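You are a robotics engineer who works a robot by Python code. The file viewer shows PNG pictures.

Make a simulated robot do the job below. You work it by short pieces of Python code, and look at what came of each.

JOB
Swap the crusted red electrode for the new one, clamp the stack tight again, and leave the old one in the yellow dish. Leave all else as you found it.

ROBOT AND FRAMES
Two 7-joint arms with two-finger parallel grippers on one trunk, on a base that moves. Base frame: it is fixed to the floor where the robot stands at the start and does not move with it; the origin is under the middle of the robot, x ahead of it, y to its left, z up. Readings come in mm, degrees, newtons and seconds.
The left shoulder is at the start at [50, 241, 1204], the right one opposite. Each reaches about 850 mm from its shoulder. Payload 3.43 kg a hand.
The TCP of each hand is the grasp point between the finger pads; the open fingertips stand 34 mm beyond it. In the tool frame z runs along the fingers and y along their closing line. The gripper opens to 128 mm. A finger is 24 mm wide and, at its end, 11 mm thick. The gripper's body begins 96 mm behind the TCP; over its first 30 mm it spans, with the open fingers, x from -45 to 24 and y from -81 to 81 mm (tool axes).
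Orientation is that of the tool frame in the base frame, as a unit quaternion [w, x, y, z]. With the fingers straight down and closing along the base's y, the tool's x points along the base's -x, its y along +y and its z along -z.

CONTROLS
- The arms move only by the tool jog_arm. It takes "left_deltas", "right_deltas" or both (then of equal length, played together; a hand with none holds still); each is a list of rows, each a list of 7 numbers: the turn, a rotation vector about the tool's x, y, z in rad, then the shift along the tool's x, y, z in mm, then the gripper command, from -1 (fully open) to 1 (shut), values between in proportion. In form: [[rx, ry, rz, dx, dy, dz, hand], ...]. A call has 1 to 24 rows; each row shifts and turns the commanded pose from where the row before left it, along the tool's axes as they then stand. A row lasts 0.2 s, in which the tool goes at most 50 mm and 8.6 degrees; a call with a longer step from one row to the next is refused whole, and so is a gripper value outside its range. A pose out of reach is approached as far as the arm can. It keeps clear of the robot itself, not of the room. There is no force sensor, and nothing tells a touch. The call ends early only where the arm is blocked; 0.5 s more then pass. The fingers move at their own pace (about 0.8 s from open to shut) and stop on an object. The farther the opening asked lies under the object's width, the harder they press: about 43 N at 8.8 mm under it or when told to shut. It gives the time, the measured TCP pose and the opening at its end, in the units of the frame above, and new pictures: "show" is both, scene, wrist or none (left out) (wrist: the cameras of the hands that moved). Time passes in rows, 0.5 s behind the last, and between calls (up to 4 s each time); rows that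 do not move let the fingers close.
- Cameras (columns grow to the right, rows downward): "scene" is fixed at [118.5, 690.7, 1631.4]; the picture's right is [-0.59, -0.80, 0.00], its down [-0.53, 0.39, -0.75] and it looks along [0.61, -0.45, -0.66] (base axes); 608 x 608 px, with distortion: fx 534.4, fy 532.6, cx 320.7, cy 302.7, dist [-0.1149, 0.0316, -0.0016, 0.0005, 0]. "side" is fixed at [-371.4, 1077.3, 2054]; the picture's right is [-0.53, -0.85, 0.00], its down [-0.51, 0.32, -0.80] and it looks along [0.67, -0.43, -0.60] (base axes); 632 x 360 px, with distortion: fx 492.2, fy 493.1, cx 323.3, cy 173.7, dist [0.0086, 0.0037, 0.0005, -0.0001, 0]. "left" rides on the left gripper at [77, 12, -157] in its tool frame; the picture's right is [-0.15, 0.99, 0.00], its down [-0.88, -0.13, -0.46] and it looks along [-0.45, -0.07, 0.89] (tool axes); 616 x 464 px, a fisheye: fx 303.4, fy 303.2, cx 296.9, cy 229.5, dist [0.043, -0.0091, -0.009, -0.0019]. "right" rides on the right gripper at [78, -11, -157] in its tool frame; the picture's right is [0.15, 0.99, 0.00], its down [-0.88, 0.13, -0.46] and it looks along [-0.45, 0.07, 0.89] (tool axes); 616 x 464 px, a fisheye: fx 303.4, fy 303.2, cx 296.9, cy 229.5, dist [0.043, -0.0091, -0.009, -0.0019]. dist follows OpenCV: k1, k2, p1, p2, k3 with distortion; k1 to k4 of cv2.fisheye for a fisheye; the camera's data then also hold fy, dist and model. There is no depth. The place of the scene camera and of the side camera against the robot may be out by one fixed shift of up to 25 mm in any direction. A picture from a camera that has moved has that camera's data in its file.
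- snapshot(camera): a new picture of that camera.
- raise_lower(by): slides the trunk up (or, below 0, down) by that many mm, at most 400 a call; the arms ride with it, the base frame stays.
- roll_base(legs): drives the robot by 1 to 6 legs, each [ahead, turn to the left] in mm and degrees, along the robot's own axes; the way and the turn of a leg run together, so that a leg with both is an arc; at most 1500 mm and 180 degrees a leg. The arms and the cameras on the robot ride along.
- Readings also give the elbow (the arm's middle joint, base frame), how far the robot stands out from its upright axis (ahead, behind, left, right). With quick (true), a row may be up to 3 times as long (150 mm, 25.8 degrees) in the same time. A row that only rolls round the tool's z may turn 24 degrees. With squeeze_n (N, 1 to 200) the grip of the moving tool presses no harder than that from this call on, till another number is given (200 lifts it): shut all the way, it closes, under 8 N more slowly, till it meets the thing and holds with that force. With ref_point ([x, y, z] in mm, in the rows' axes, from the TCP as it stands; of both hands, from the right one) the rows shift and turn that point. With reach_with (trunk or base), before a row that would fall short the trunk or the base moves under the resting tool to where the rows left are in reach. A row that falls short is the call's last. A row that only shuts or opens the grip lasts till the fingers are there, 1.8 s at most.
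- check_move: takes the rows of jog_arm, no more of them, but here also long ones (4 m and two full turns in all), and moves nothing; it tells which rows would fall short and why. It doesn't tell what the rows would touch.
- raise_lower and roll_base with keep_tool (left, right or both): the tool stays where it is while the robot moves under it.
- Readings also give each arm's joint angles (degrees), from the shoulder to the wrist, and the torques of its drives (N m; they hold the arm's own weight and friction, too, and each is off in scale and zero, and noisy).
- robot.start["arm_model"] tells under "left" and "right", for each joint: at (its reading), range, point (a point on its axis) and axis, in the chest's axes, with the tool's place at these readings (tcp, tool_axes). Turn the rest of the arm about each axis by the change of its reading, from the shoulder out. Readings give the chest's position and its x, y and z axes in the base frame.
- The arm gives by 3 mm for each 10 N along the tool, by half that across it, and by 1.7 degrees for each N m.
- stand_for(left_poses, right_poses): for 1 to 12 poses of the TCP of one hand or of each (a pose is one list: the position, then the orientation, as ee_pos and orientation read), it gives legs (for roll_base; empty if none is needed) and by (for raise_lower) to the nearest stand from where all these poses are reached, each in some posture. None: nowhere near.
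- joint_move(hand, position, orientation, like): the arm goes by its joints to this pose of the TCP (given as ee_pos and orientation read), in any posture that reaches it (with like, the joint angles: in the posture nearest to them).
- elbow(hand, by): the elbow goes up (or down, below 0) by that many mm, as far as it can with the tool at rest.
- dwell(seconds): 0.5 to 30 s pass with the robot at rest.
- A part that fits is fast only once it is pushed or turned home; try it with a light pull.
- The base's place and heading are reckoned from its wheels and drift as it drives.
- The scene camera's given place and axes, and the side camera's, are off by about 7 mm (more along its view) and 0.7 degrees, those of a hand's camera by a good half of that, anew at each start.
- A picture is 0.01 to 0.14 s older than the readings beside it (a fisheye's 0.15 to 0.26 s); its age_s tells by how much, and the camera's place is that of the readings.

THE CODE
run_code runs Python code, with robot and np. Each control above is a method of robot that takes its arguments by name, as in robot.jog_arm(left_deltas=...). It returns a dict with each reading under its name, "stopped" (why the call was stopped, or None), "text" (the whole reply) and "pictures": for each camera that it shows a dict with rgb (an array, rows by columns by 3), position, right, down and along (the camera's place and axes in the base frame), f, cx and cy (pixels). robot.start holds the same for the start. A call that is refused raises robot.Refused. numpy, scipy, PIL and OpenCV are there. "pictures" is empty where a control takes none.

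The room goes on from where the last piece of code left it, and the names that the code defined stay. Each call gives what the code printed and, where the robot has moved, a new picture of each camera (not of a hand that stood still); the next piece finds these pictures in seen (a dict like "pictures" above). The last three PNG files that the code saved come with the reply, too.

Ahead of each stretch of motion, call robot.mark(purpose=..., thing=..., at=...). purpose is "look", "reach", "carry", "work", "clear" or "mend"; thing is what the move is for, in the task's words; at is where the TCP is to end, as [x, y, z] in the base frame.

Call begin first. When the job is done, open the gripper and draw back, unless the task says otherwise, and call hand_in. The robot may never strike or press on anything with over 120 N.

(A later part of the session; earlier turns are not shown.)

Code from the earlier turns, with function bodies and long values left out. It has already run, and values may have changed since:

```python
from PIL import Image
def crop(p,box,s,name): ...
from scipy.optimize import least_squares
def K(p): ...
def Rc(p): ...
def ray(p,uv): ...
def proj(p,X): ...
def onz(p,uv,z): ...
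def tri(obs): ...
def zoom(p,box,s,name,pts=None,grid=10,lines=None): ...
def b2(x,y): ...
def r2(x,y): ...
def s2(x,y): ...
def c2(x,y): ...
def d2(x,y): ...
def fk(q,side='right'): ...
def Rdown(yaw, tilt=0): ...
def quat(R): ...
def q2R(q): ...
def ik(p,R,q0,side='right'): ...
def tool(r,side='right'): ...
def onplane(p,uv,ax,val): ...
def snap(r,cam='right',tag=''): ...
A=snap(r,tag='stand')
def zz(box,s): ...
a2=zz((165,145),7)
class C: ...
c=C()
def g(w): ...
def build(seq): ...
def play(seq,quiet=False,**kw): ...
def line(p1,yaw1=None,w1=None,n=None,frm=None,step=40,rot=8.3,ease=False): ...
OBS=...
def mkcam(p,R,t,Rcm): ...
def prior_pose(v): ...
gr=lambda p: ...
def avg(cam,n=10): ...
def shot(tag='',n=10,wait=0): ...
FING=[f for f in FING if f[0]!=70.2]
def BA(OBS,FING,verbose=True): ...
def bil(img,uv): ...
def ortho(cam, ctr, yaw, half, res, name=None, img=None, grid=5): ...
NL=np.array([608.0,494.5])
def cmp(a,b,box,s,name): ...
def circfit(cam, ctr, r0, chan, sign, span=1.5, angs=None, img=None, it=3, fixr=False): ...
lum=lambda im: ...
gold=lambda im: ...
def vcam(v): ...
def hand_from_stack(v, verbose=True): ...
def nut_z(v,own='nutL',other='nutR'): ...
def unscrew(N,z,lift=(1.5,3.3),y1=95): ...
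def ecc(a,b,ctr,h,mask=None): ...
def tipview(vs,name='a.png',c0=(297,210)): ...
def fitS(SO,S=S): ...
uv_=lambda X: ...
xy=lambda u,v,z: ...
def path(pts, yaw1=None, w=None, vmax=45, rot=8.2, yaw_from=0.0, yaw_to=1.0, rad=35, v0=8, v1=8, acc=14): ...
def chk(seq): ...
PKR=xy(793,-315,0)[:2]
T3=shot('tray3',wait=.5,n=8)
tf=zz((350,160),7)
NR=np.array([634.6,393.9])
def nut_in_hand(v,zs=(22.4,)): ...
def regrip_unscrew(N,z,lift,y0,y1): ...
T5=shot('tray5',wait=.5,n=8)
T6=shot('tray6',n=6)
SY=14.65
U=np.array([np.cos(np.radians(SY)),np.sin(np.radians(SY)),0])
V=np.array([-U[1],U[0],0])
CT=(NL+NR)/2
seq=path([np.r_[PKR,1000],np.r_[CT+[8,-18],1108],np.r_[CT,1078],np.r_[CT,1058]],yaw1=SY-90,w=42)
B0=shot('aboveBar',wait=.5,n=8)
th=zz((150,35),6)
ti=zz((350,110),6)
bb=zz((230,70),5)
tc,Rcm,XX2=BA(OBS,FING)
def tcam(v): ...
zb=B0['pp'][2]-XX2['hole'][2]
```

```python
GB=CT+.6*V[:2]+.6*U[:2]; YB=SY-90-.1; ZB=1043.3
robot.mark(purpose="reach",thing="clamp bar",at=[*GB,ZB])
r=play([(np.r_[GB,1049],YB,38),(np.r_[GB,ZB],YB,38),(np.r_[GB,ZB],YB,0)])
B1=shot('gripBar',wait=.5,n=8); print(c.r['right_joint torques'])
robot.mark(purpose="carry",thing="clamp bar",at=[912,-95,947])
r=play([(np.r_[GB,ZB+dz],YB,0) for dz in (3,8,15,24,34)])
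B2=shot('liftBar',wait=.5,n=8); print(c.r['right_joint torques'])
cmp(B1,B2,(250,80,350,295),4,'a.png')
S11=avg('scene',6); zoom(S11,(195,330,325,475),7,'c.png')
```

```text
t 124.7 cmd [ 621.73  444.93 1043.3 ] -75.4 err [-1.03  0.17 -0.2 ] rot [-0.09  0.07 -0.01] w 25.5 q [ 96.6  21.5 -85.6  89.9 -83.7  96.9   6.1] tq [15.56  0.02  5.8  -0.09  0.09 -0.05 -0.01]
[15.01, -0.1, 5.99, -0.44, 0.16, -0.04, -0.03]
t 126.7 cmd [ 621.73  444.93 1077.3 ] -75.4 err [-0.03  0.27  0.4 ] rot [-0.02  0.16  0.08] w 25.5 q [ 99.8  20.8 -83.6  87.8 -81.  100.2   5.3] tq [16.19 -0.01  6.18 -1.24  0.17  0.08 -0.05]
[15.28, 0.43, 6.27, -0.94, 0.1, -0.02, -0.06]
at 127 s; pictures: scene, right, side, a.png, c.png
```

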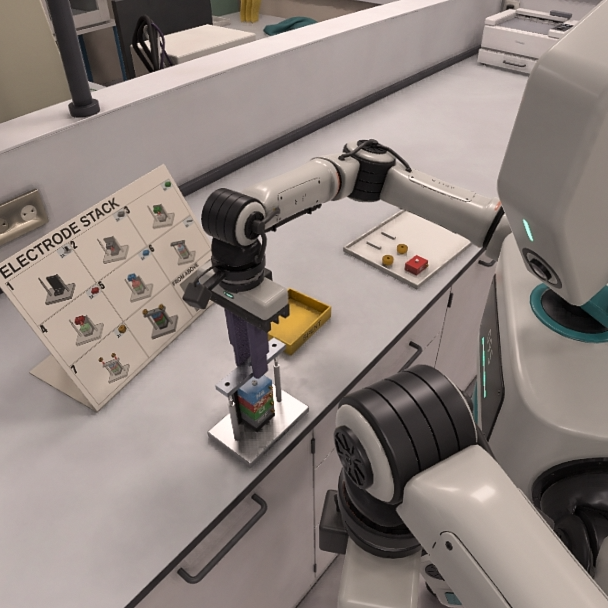

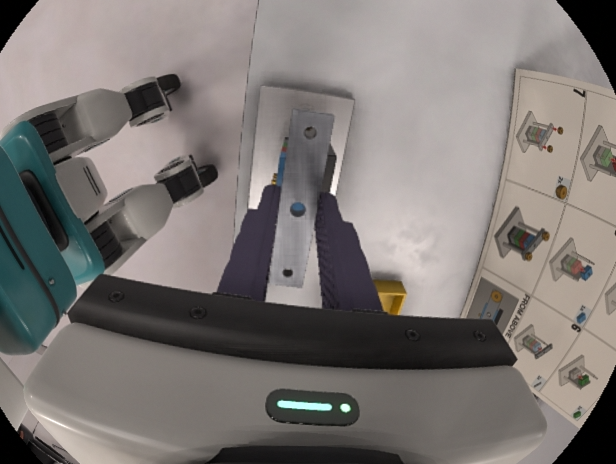

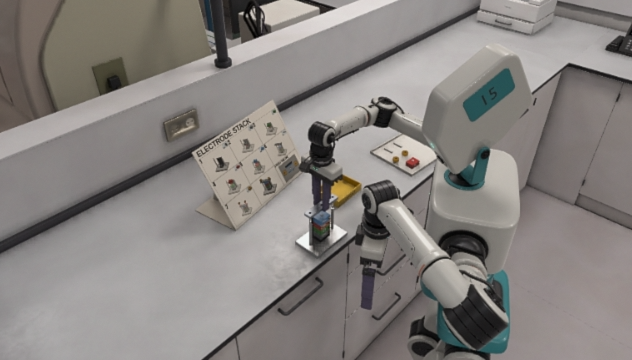

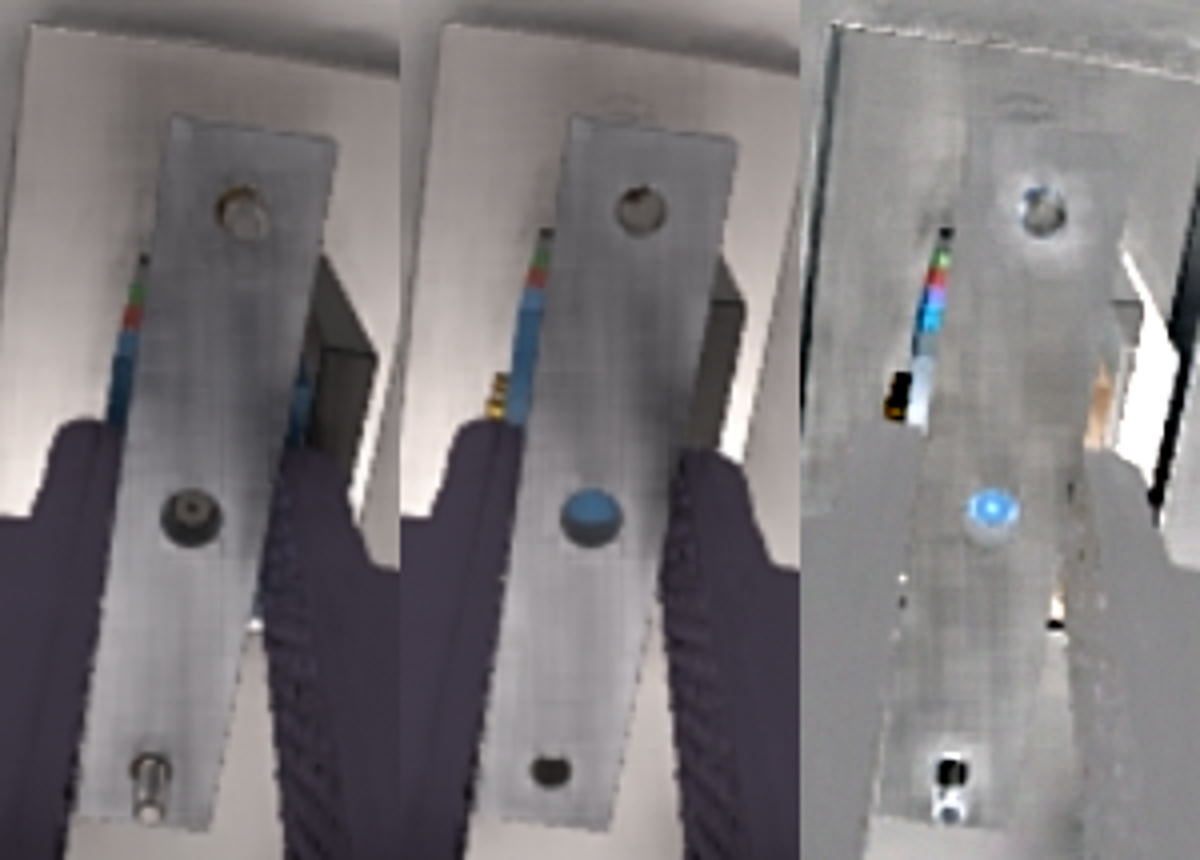

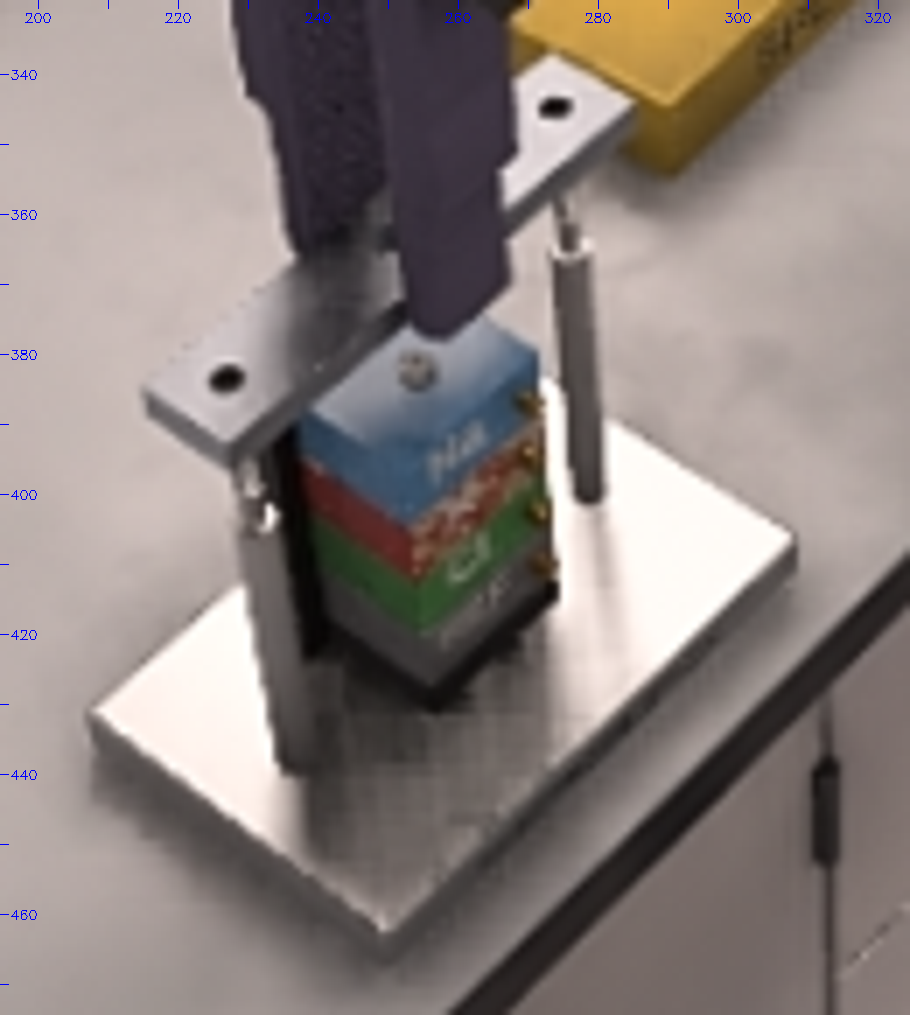

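```python
PB=np.array([912.6,-95.0]); YPB=-79.2
seq=path([np.r_[GB,1108],np.r_[PB+[-10,20],1015],np.r_[PB,975],np.r_[PB,947.5]],yaw1=YPB,v1=3,acc=12,vmax=42,yaw_to=.9)
print(len(seq)); print(np.array([np.r_[s[0],s[1]] for s in seq])[[0,1,2,3,4,-6,-5,-4,-3,-2,-1]])
robot.mark(purpose="carry",thing="clamp bar",at=[*PB,946.5])
r=play(seq)
B3=shot('barRest',wait=.5,n=8); print(c.r['right_joint torques'],vcam(B3)['pp'])
Image.fromarray(B3['rgb']).resize((1232,928),Image.BICUBIC).save('a.png')
S12=avg('scene',6); zoom(S12,(335,205,435,290),9,'c.png')
```

```text
20
[[ 621.73  444.93 1090.61  -75.66]
 [ 629.98  429.65 1101.81  -75.87]
 [ 646.6   398.89 1099.52  -76.07]
 [ 665.4   364.09 1093.54  -76.28]
 [ 684.19  329.31 1087.32  -76.49]
 [ 872.03  -18.42 1025.12  -78.58]
 [ 890.78  -53.14 1018.54  -78.78]
 [ 906.26  -82.34  999.9   -78.99]
 [ 911.88  -93.55  973.45  -79.2 ]
 [ 912.6   -95.    955.11  -79.2 ]
 [ 912.6   -95.    947.5   -79.2 ]]
t 131.5 cmd [912.6 -95.  947.5] -79.2 err [ 0.7 -1.1  2.4] rot [-0.09  0.07 -0.41] w 25.5 q [ 80.6  94.  -84.6  76.  -88.5  86.4 -76.8] tq [ 6.03  2.01  6.05  0.06  0.16  0.   -0.04]
[6.59, 2.14, 6.43, 0.06, 0.03, 0.04, -0.07] [913.36 -95.97 949.37]
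at 132 s; pictures: scene, right, side, a.png, c.png
```

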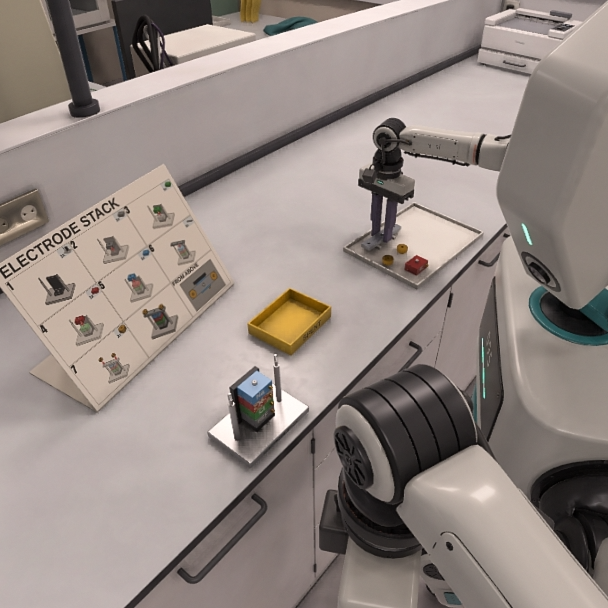

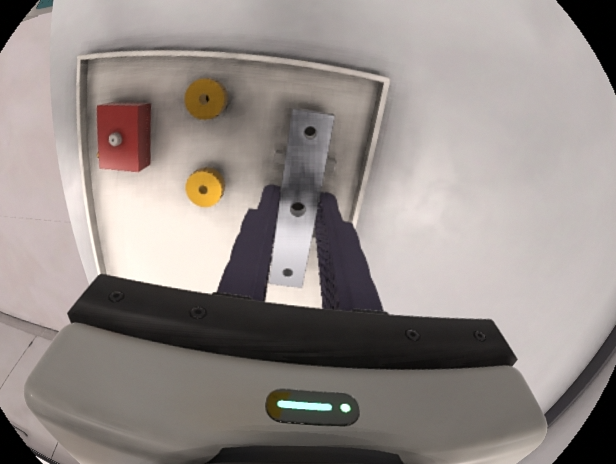

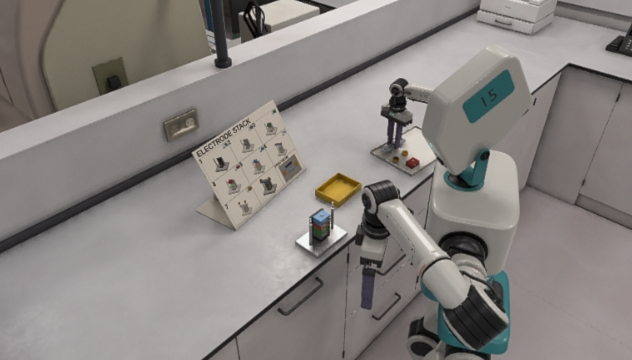

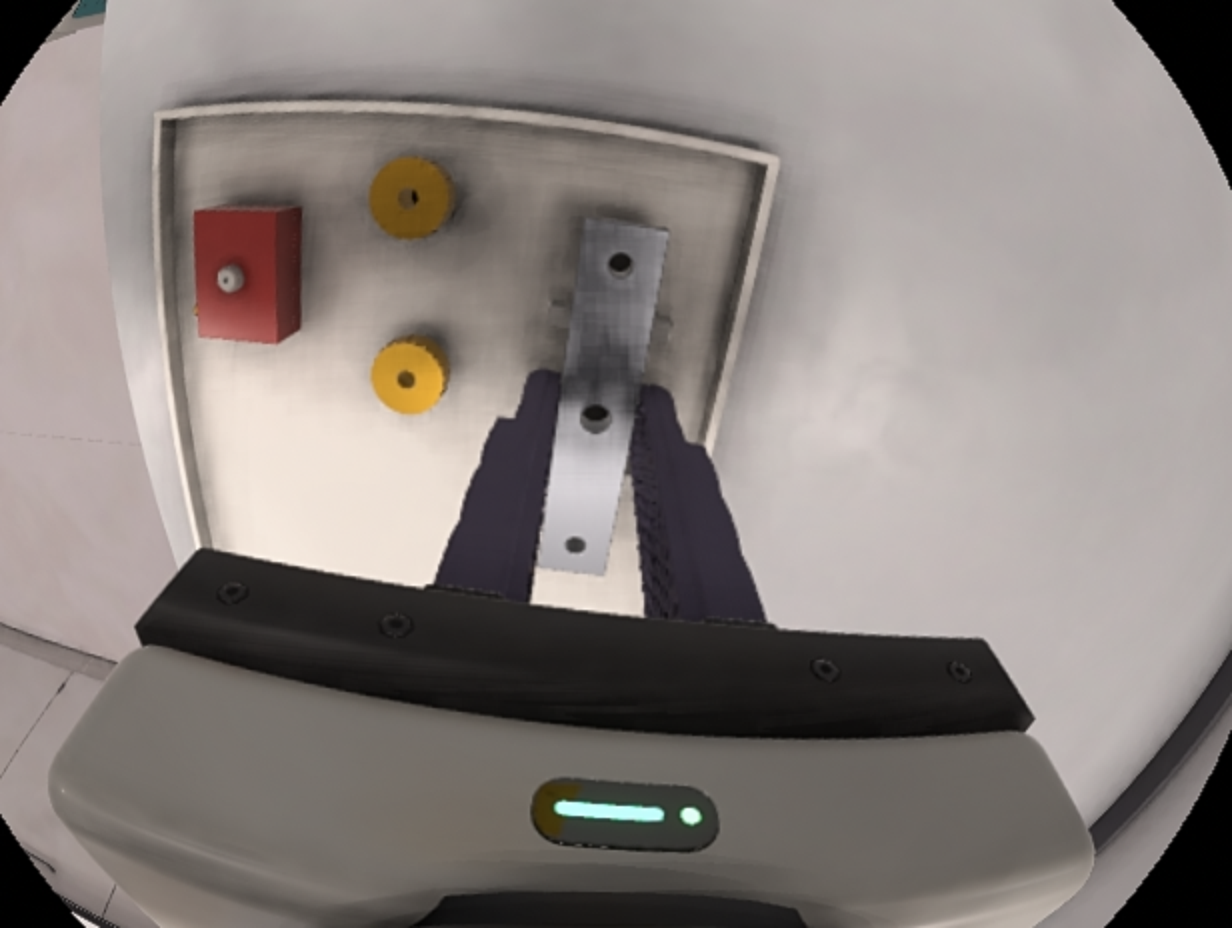

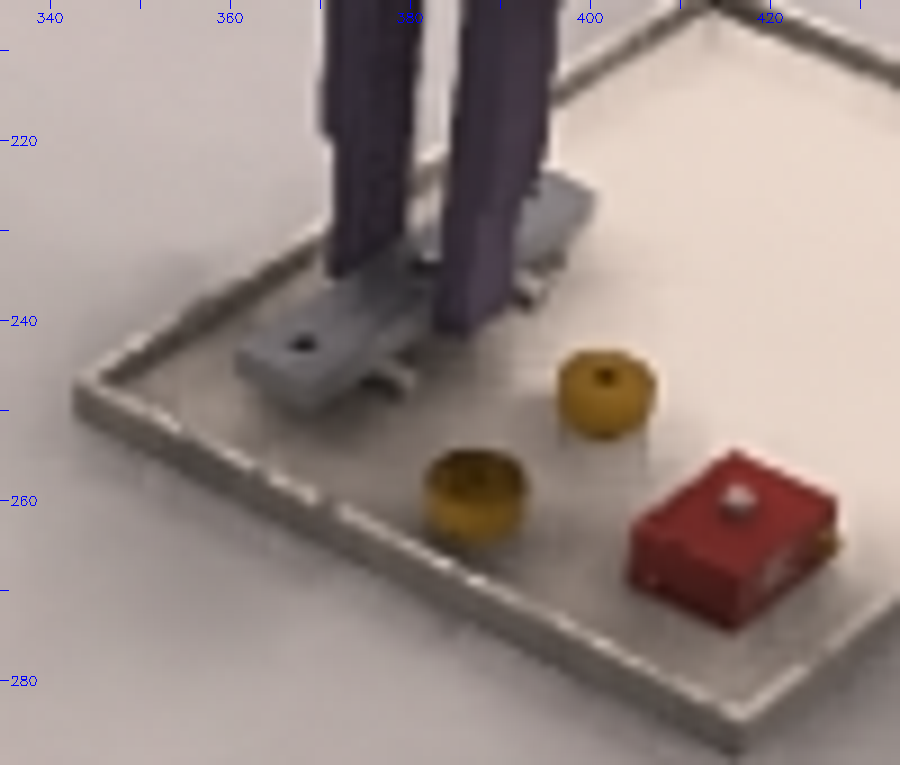

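```python
r=play([(np.r_[PB,946],YPB,0)])
robot.mark(purpose="clear",thing="clamp bar",at=[*PB,946])
r=play([(np.r_[PB,946],YPB,38)])
B4=shot('barRest2',wait=.5,n=8)
for n,ctr_,h in [('holeL',(310,131),9),('hole',(297,209),9),('holeR',(287,272),8),('corner',(385,81),8),('corner',(81,59),8)]: print(n,ecc(B3,B4,ctr_,h))
seq=path([np.r_[PB,1005],np.r_[CT+[10,-20],1110],np.r_[CT,1080],np.r_[CT,1052]],yaw1=SY,w=54,yaw_from=.1,yaw_to=.85)
seq=[(p,y,38 if i<2 else 54) for i,(p,y,w) in enumerate(seq)]
print(len(seq)); print(np.array([np.r_[s[0],s[1]] for s in seq])[[0,1,2,3,-7,-6,-5,-4,-3,-2,-1]])
```

```text
t 132.4 cmd [912.6 -95.  946. ] -79.2 err [ 0.4 -1.   1.9] rot [-0.09  0.07 -0.41] w 25.5 q [ 80.5  94.  -84.7  76.  -88.5  86.2 -76.8] tq [ 5.55  2.18  6.05 -0.16  0.14 -0.03 -0.07]
t 133.2 cmd [912.6 -95.  946. ] -79.2 err [ 0.5 -1.   1.8] rot [-0.09  0.07 -0.41] w 38.4 q [ 80.5  94.  -84.7  75.9 -88.4  86.2 -76.8] tq [ 5.85  2.39  5.7  -0.23  0.11  0.   -0.1 ]
holeL (array([-0.03,  0.3 ]), 0.9926701108378945)
hole (array([ 0.14, -0.18]), 0.989581478311888)
holeR (array([ 0.03, -0.19]), 0.9892069119045993)
corner (array([ 0.19, -0.14]), 0.9988778033983522)
corner (array([-1.23,  0.04]), 0.9976309497415102)
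18
[[ 912.6   -95.    961.15  -79.2 ]
 [ 911.    -92.04  989.44  -77.81]
 [ 894.11  -60.87 1010.23  -70.86]
 [ 873.31  -22.49 1019.66  -63.91]
 [ 705.65  286.98 1082.25   -8.29]
 [ 684.69  325.66 1090.07   -1.34]
 [ 663.73  364.35 1097.9     5.61]
 [ 642.75  403.08 1105.33   12.56]
 [ 625.54  435.72 1092.71   14.65]
 [ 621.3   444.2  1066.54   14.65]
 [ 621.3   444.2  1052.     14.65]]
at 134 s; pictures: scene, right, side
```

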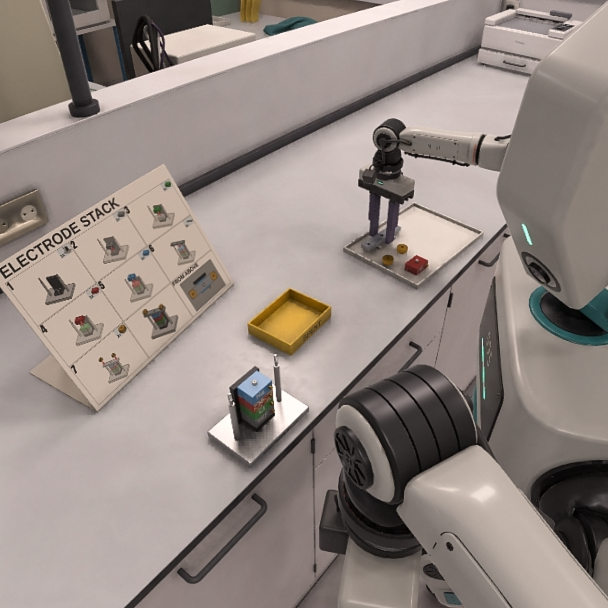

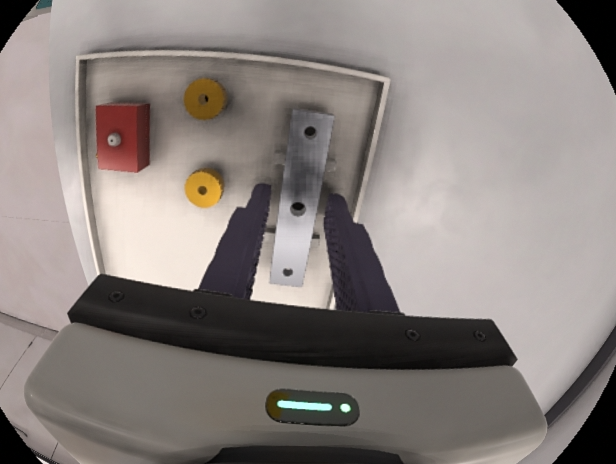

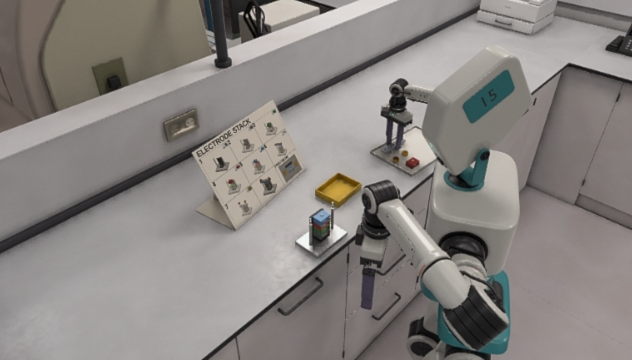

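```python
robot.mark(purpose="reach",thing="blue electrode",at=[*CT,1027.5])
r=play(seq)
N0=shot('aboveBlue',wait=.5,n=8)
zoom(N0,(210,125,390,260),7,'a.png')
S13=avg('scene',6); zoom(S13,(195,330,325,475),7,'c.png')
```

```text
t 137.7 cmd [ 621.3  444.2 1052. ] 14.7 err [ 0.7 -0.6 -0.7] rot [-0.01  0.11 -0.06] w 54.5 q [ 98.8  21.5 -86.3  89.3 -81.7  97.  -84.5] tq [15.19  0.29  6.26 -0.49  0.18 -0.11 -0.11]
at 138 s; pictures: scene, right, side, a.png, c.png
```

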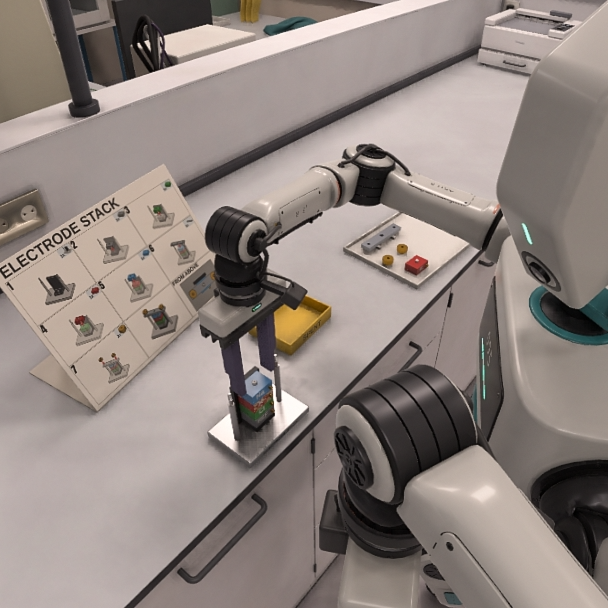

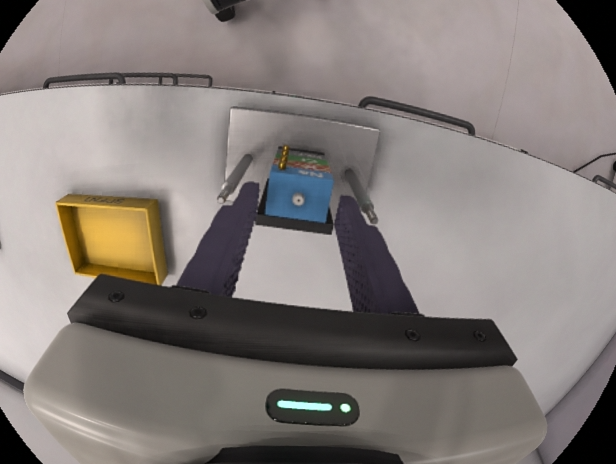

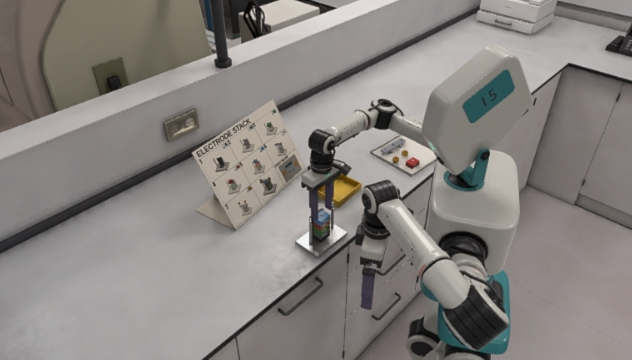

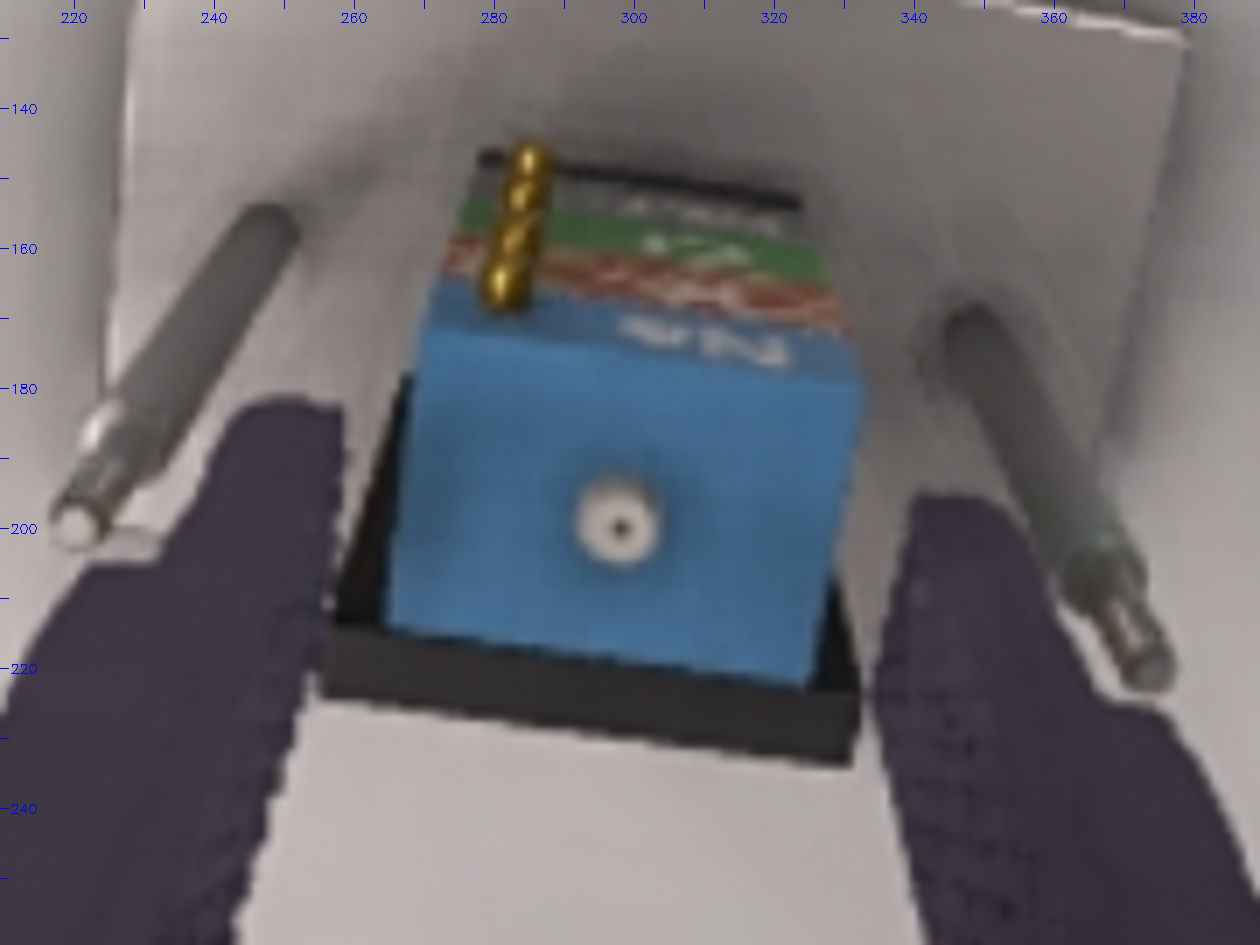

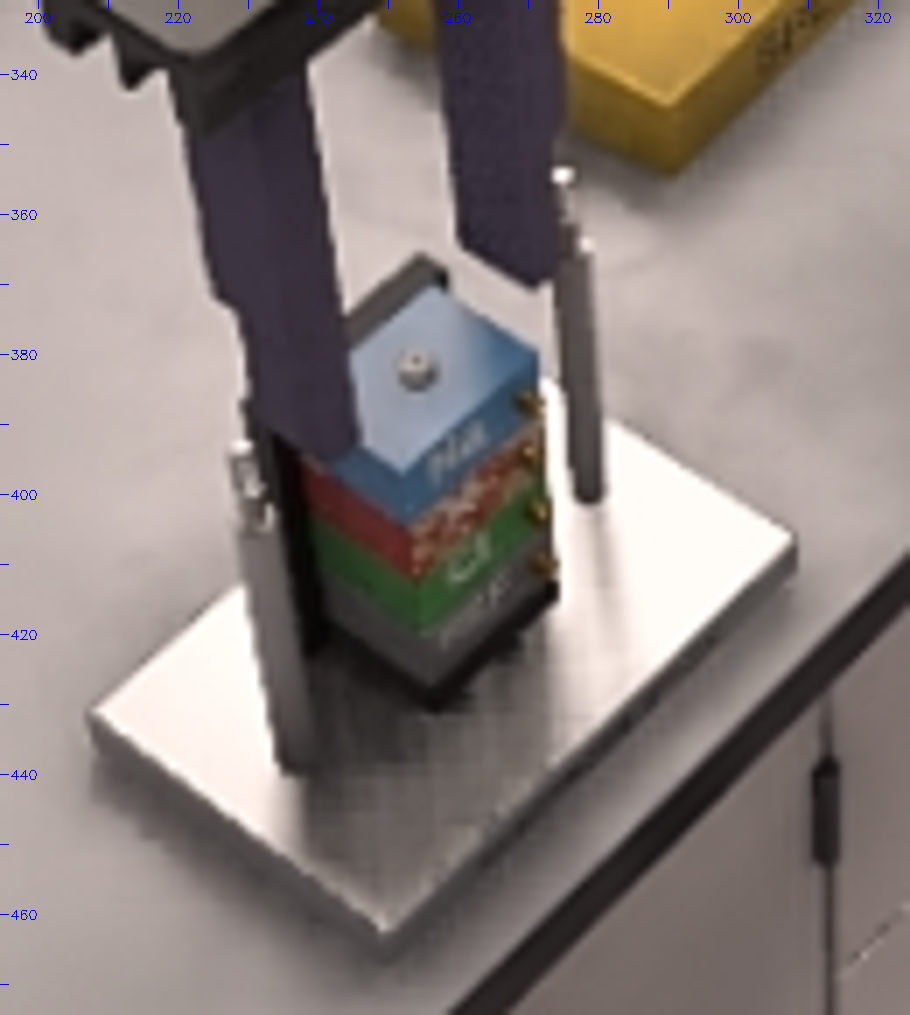

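```python
from scipy.ndimage import gaussian_filter1d
def rectfit(cam,z,x0,chan,sides='FBLR',span=2.,hx=17.,hy=22.,it=4,fitz=False,verbose=False):
    # top face (brighter in chan than round it) of a box at height z in cam's frame: centre x,y, angle ; F=+x, B=-x, L=+y, R=-y
    im=chan(cam['f32']); x=np.array(x0,float); s=np.arange(-span,span+1e-9,.05); out=None
    for _ in range(it):
        a=np.radians(x[2]); ex=np.array([np.cos(a),np.sin(a)]); ey=np.array([-ex[1],ex[0]]); res={}
        for sd in sides:
            n,tg_,h,l={'F':(ex,ey,hx,hy),'B':(-ex,ey,hx,hy),'L':(ey,ex,hy,hx),'R':(-ey,ex,hy,hx)}[sd]
            ts=np.arange(-l+2.5,l-2.4,.5); Q=x[:2]+ts[:,None,None]*tg_+(h+s)[None,:,None]*n
            pr=bil(im,proj(cam,np.c_[Q.reshape(-1,2),np.full(Q.size//2,z)]).reshape(len(ts),len(s),2))
            gq=-gaussian_filter1d(pr,6,axis=1,order=1,mode='nearest'); k=gq.argmax(1)
            res[sd]=Q[np.arange(len(ts)),k]
        def f(p):
            a=np.radians(p[2]); ex=np.array([np.cos(a),np.sin(a)]); ey=np.array([-ex[1],ex[0]]); o=[]
            for sd,Q in res.items():
                n,h={'F':(ex,hx+p[3]),'B':(-ex,hx+p[3]),'L':(ey,hy+p[4]),'R':(-ey,hy+p[4])}[sd]; o.append((Q-p[:2])@n-h)
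            return np.r_[np.concatenate(o),p[3:]*.05]
        sol=least_squares(f,np.r_[x[:3],0,0],loss='soft_l1',f_scale=.15); x=sol.x[:3]; out=sol.x
    return np.r_[out[:3],2*(hx+out[3]),2*(hy+out[4]),np.median(np.abs(sol.fun))]
blue=lambda im:im[...,2]-im[...,0]
red=lambda im:im[...,0]-(im[...,1]+im[...,2])/2
ct=tcam(N0)
for z in (44,45,46): print(z,rectfit(ct,z,[0,0,0],blue,'BLR'))
nn=zz((210,125),7)
for n,uv in [('top',nn(424,331)),('top',nn(866,390)),('b/r',nn(436,277)),('b/r',nn(852,338)),('r/g',nn(451,233)),('r/g',nn(838,290)),('g/gr',nn(463,198)),('gr/bk',nn(476,169)),('bk',nn(480,148))]: print(n,onplane(ct,uv,0,17))
print('nip',onplane(ct,nn(620,527),2,40),'studs',onplane(ct,nn(78,527),2,20.5),onplane(ct,nn(1149,668),2,20.5))
print(vcam(N0)['pp'])
# layers from the first picture (front face), in the base frame
cA=A['cam']
def onfront(cam,uv):
    d=ray(cam,uv); u0=XX2['hole']@U-17; return uv_(cam['position']+d*(u0-cam['position']@U)/(d@U))
for uv in [a2(555,480),a2(545,505),a2(530,556),a2(513,603),a2(497,657),a2(480,712)]: print(onfront(cA,uv))
```

```text
44 [ 1.08  0.25 -0.24 34.   46.    0.1 ]
45 [ 0.62  0.3  -0.24 34.   46.2   0.1 ]
46 [ 0.16  0.36 -0.24 34.   46.39  0.09]
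top [ 17.   -22.29  45.6 ]
top [17.   23.58 47.59]
b/r [ 17.   -22.84  66.68]
b/r [17.   24.02 66.78]
r/g [ 17.   -22.78  87.33]
r/g [17.   24.37 87.46]
g/gr [ 17.   -22.72 106.4 ]
gr/bk [ 17.   -22.27 124.68]
bk [ 17.   -22.66 138.93]
nip [ 0.91  0.27 40.  ] studs [  1.25 -51.32  20.5 ] [ 2.15 51.95 20.5 ]
[ 622.25  443.67 1051.54]
[696.3  294.17 918.14]
[696.3  294.15 929.43]
[696.3  295.01 949.74]
[696.3  295.19 967.49]
[696.3  295.91 985.58]
[ 696.3   296.45 1002.59]
at 138 s; pictures: none, as the robot has not moved
```

```python
GE=CT-.8*U[:2]+.3*V[:2]; YE=SY+.24; ZE=1027.5
robot.mark(purpose="reach",thing="blue electrode",at=[*GE,ZE])
r=play([(np.r_[GE,z],YE,54) for z in (1040,1031,ZE)]+[(np.r_[GE,ZE],YE,0)])
N1=shot('gripBlue',wait=.5,n=8); print(c.r['right_joint torques'])
robot.mark(purpose="carry",thing="blue electrode",at=[790,-165,944])
r=play([(np.r_[GE,ZE+dz],YE,0) for dz in (3,8,16,28,42)])
N2=shot('liftBlue',wait=.5,n=8); print(c.r['right_joint torques'])
cmp(N1,N2,(240,125,360,255),4,'a.png')
for v in (N1,N2): print(rectfit(tcam(v),20,[0,0,0],blue,'BLR',hy=23),ecc(N1,v,(297,213),9))
S14=avg('scene',6); zoom(S14,(195,330,325,475),7,'c.png')
```

```text
t 140.2 cmd [ 620.45  444.29 1027.5 ] 14.9 err [-0.35 -0.29  0.6 ] rot [-0.01  0.11 -0.3 ] w 44.7 q [ 96.6  21.9 -87.6  90.6 -83.7  94.8 -83.9] tq [15.34  0.37  6.12 -0.67  0.1  -0.02 -0.06]
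[15.43, -0.04, 6.43, -0.54, 0.08, -0.02, 0.0]
t 142.1 cmd [ 620.45  444.29 1069.5 ] 14.9 err [ 0.45 -0.69  1.  ] rot [-0.01  0.11 -0.19] w 44.7 q [101.9  21.1 -86.6  88.1 -78.9  98.1 -84.9] tq [15.51 -0.31  6.48 -1.23  0.18  0.13 -0.11]
[15.19, 0.45, 6.29, -1.11, 0.1, 0.02, -0.05]
[-0.1   0.08 -0.04 34.   45.51  0.1 ] (array([0., 0.]), 1.0000000697765725)
[ 0.28  0.08  0.09 34.   45.46  0.1 ] (array([ 0.1 , -0.12]), 0.992383307839323)
at 143 s; pictures: scene, right, side, a.png, c.png
```

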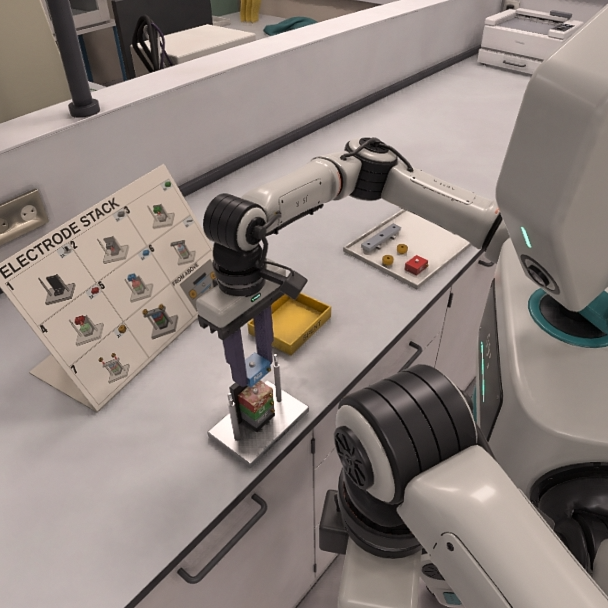

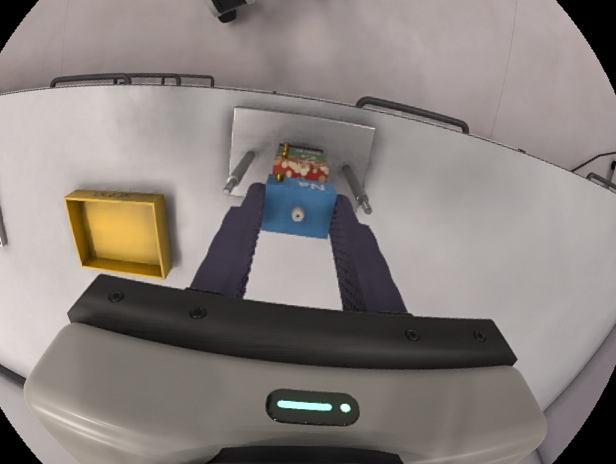

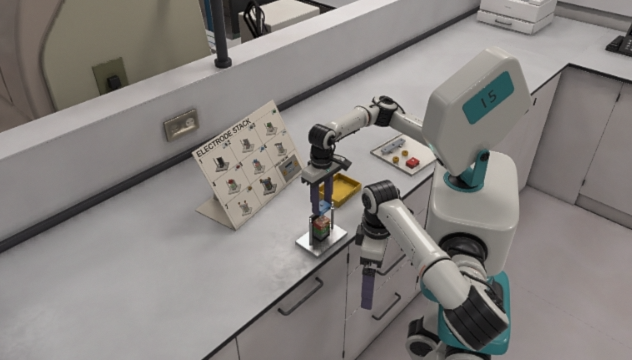

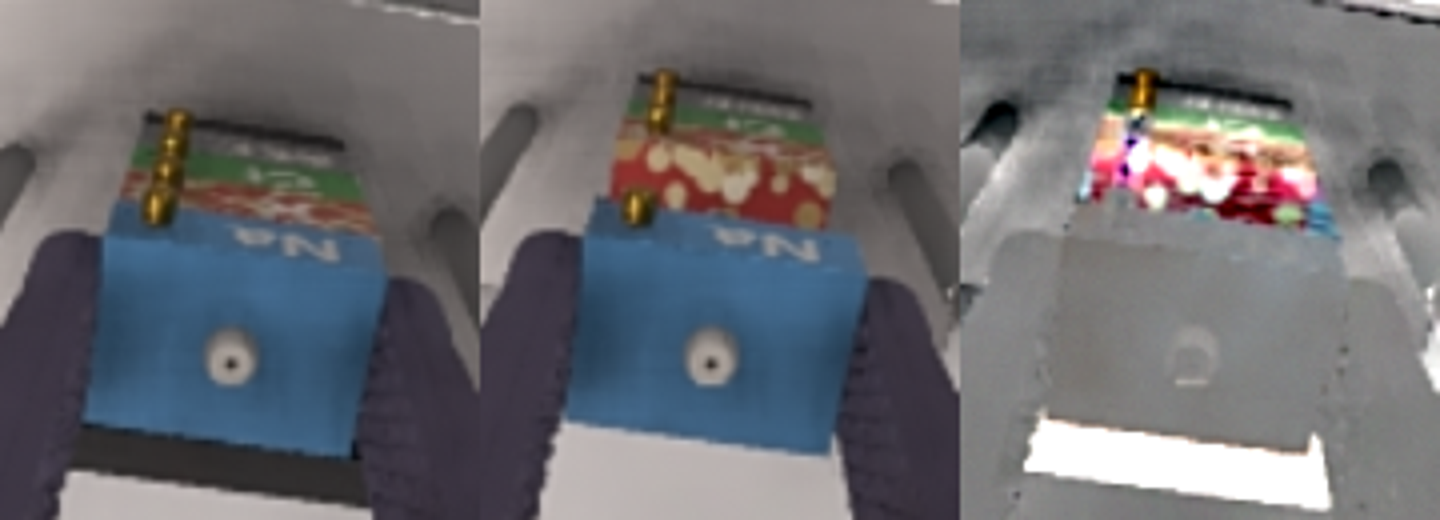

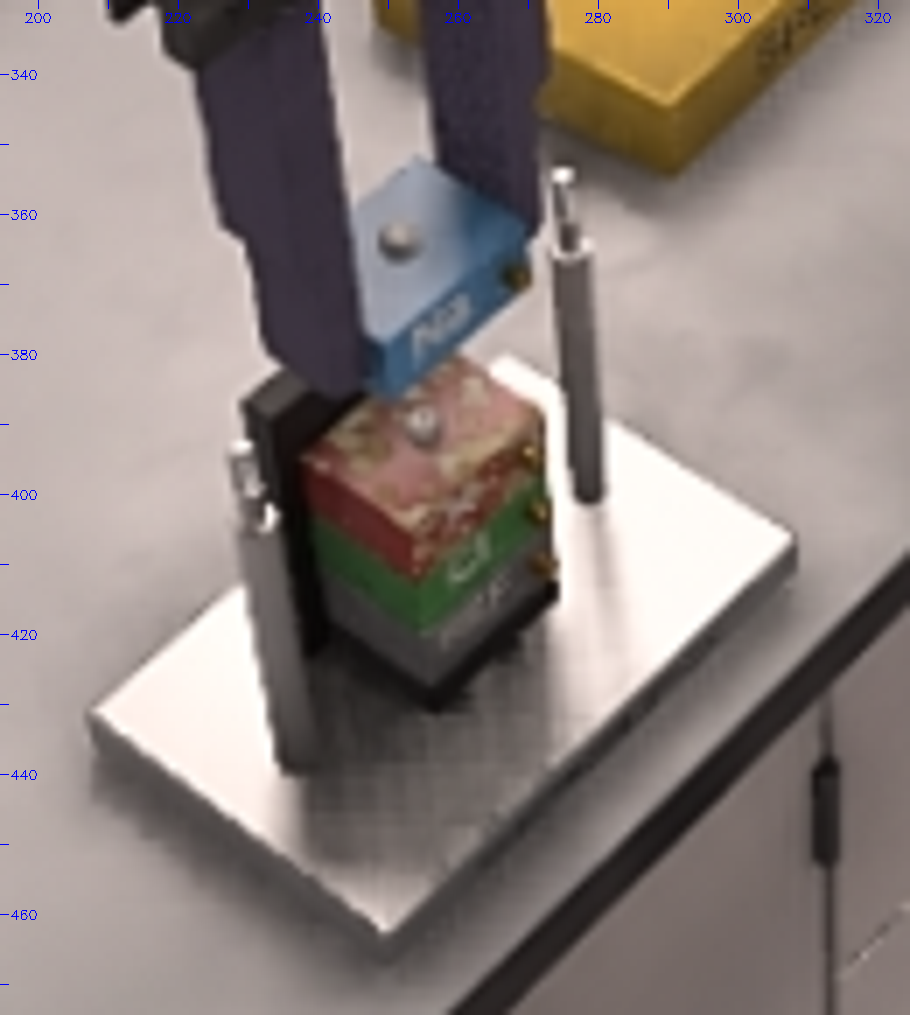

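```python
PE=np.array([797.,-168.]); YPE=-5.
seq=path([np.r_[GE,1110],np.r_[PE+[-6,22],1020],np.r_[PE,975],np.r_[PE,944]],yaw1=YPE,v1=3,acc=12,vmax=44,yaw_from=.1,yaw_to=.8)
print(len(seq)); print(np.array([np.r_[s[0],s[1]] for s in seq])[[0,1,2,3,4,-7,-6,-5,-4,-3,-2,-1]]); chk(seq)
robot.mark(purpose="carry",thing="blue electrode",at=[*PE,944])
r=play(seq)
N3=shot('blueTray',wait=.5,n=8); print(c.r['right_joint torques'],vcam(N3)['pp'])
Image.fromarray(N3['rgb']).resize((1232,928),Image.BICUBIC).save('a.png')
```

```text
20
[[ 620.45  444.29 1083.1    14.89]
 [ 623.51  433.71 1101.77   14.89]
 [ 633.46  399.25 1102.55   13.47]
 [ 645.15  358.79 1096.96   12.05]
 [ 656.83  318.36 1090.8    10.63]
 [ 761.96  -45.48 1035.33   -2.16]
 [ 773.64  -85.9  1029.16   -3.58]
 [ 785.26 -126.17 1022.12   -5.  ]
 [ 793.84 -156.43  998.67   -5.  ]
 [ 796.72 -166.98  970.65   -5.  ]
 [ 797.   -168.    951.76   -5.  ]
 [ 797.   -168.    944.     -5.  ]]
20 every row is in reach
t 147.0 cmd [ 797. -168.  944.] -5.0 err [-1.9 -1.3  1. ] rot [-0.12 -0.11  0.19] w 44.7 q [  90.4  119.5  -93.4   99.9  -90.8   86.9 -153. ] tq [ 0.57  0.22  5.72  0.12  0.1  -0.02 -0.12]
[0.17, -0.53, 6.27, -0.3, 0.08, 0.0, -0.05] [ 796.17 -169.08  944.61]
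at 147 s; pictures: scene, right, side, a.png
```

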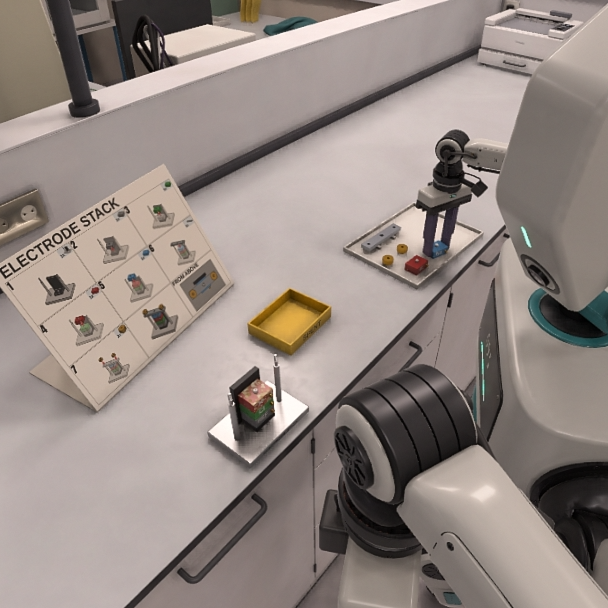

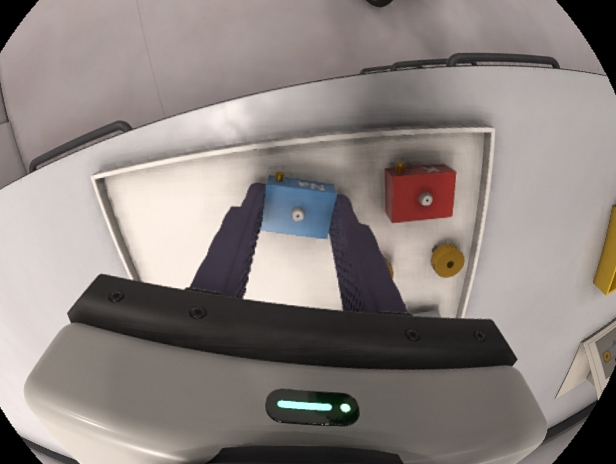

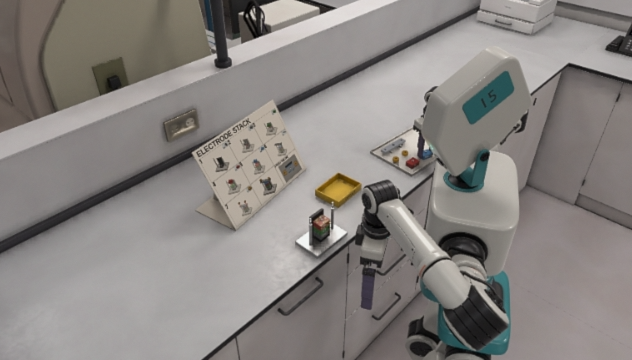

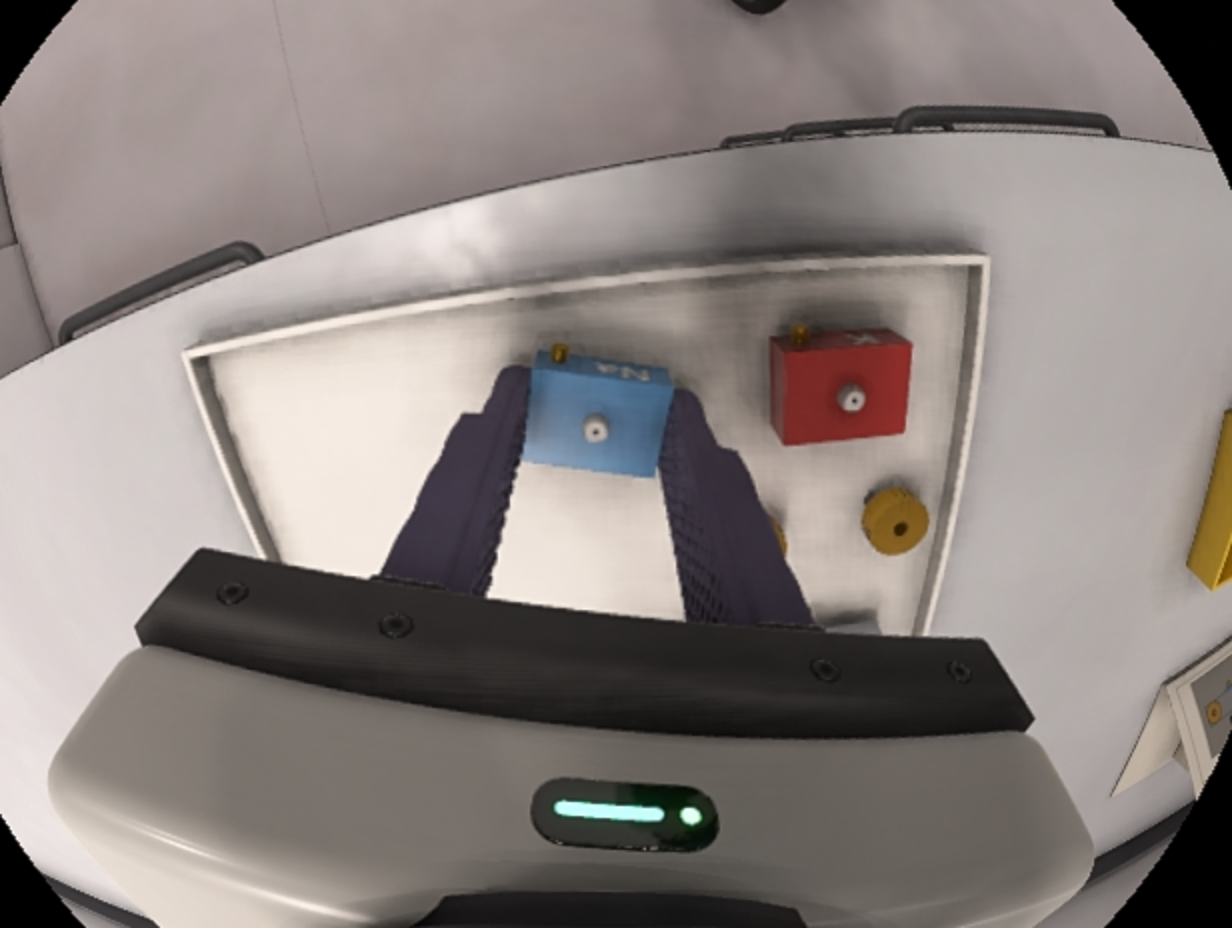

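```python
robot.mark(purpose="clear",thing="blue electrode",at=[*PE,944])
r=play([(np.r_[PE,944],YPE,54)])
N4=shot('blueTray2',wait=.5,n=8); print(ecc(N3,N4,(297,213),9),ecc(N3,N4,(427,199),9),rectfit(tcam(N4),20,[0,0,0],blue,'BLR',hy=23))
seq=path([np.r_[PE,1010],np.r_[GE+[6,-20],1112],np.r_[GE,1080],np.r_[GE,1032.5]],yaw1=YE,yaw_from=.2,yaw_to=.75)
print(len(seq)); print(np.array([np.r_[s[0],s[1]] for s in seq])[[0,1,2,3,-7,-6,-5,-4,-3,-2,-1]])
robot.mark(purpose="reach",thing="crusted red electrode",at=[*GE,1008])
r=play(seq)
O0=shot('aboveOld',wait=.5,n=8)
zoom(O0,(210,125,390,260),7,'a.png')
print(ecc(N0,O0,(298,199),8))
```

```text
t 148.2 cmd [ 797. -168.  944.] -5.0 err [-1.9 -1.4  0.5] rot [-0.12 -0.11  0.19] w 53.8 q [  90.4  119.5  -93.5   99.9  -90.7   86.8 -153. ] tq [ 0.33 -0.12  6.26 -0.19  0.02  0.02 -0.07]
(array([-0.69, -0.4 ]), 0.992004892261082) (array([-0.11,  0.  ]), 0.9974658055229776) [ 0.19 -0.39 -0.42 34.   45.9   0.07]
19
[[ 797.   -168.    959.33   -5.  ]
 [ 796.59 -166.58  988.48   -5.  ]
 [ 787.51 -135.06 1013.05   -5.  ]
 [ 775.38  -92.93 1022.93   -4.62]
 [ 664.83  291.02 1089.05   12.51]
 [ 652.54  333.68 1096.4    14.41]
 [ 640.26  376.34 1103.74   14.89]
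 [ 627.88  419.2  1106.76   14.89]
 [ 620.95  442.62 1075.7    14.89]
 [ 620.45  444.29 1047.16   14.89]
 [ 620.45  444.29 1032.5    14.89]]
t 153.0 cmd [ 620.45  444.29 1032.5 ] 14.9 err [ 0.55 -2.29  0.4 ] rot [ 0.    0.   -0.19] w 53.8 q [ 97.9  22.1 -88.5  90.9 -82.6  94.3 -83.9] tq [14.6   0.88  5.91 -0.7   0.05 -0.13  0.02]
(array([1.03, 1.06]), 0.906862028064829)
at 153 s; pictures: scene, right, side, a.png
```

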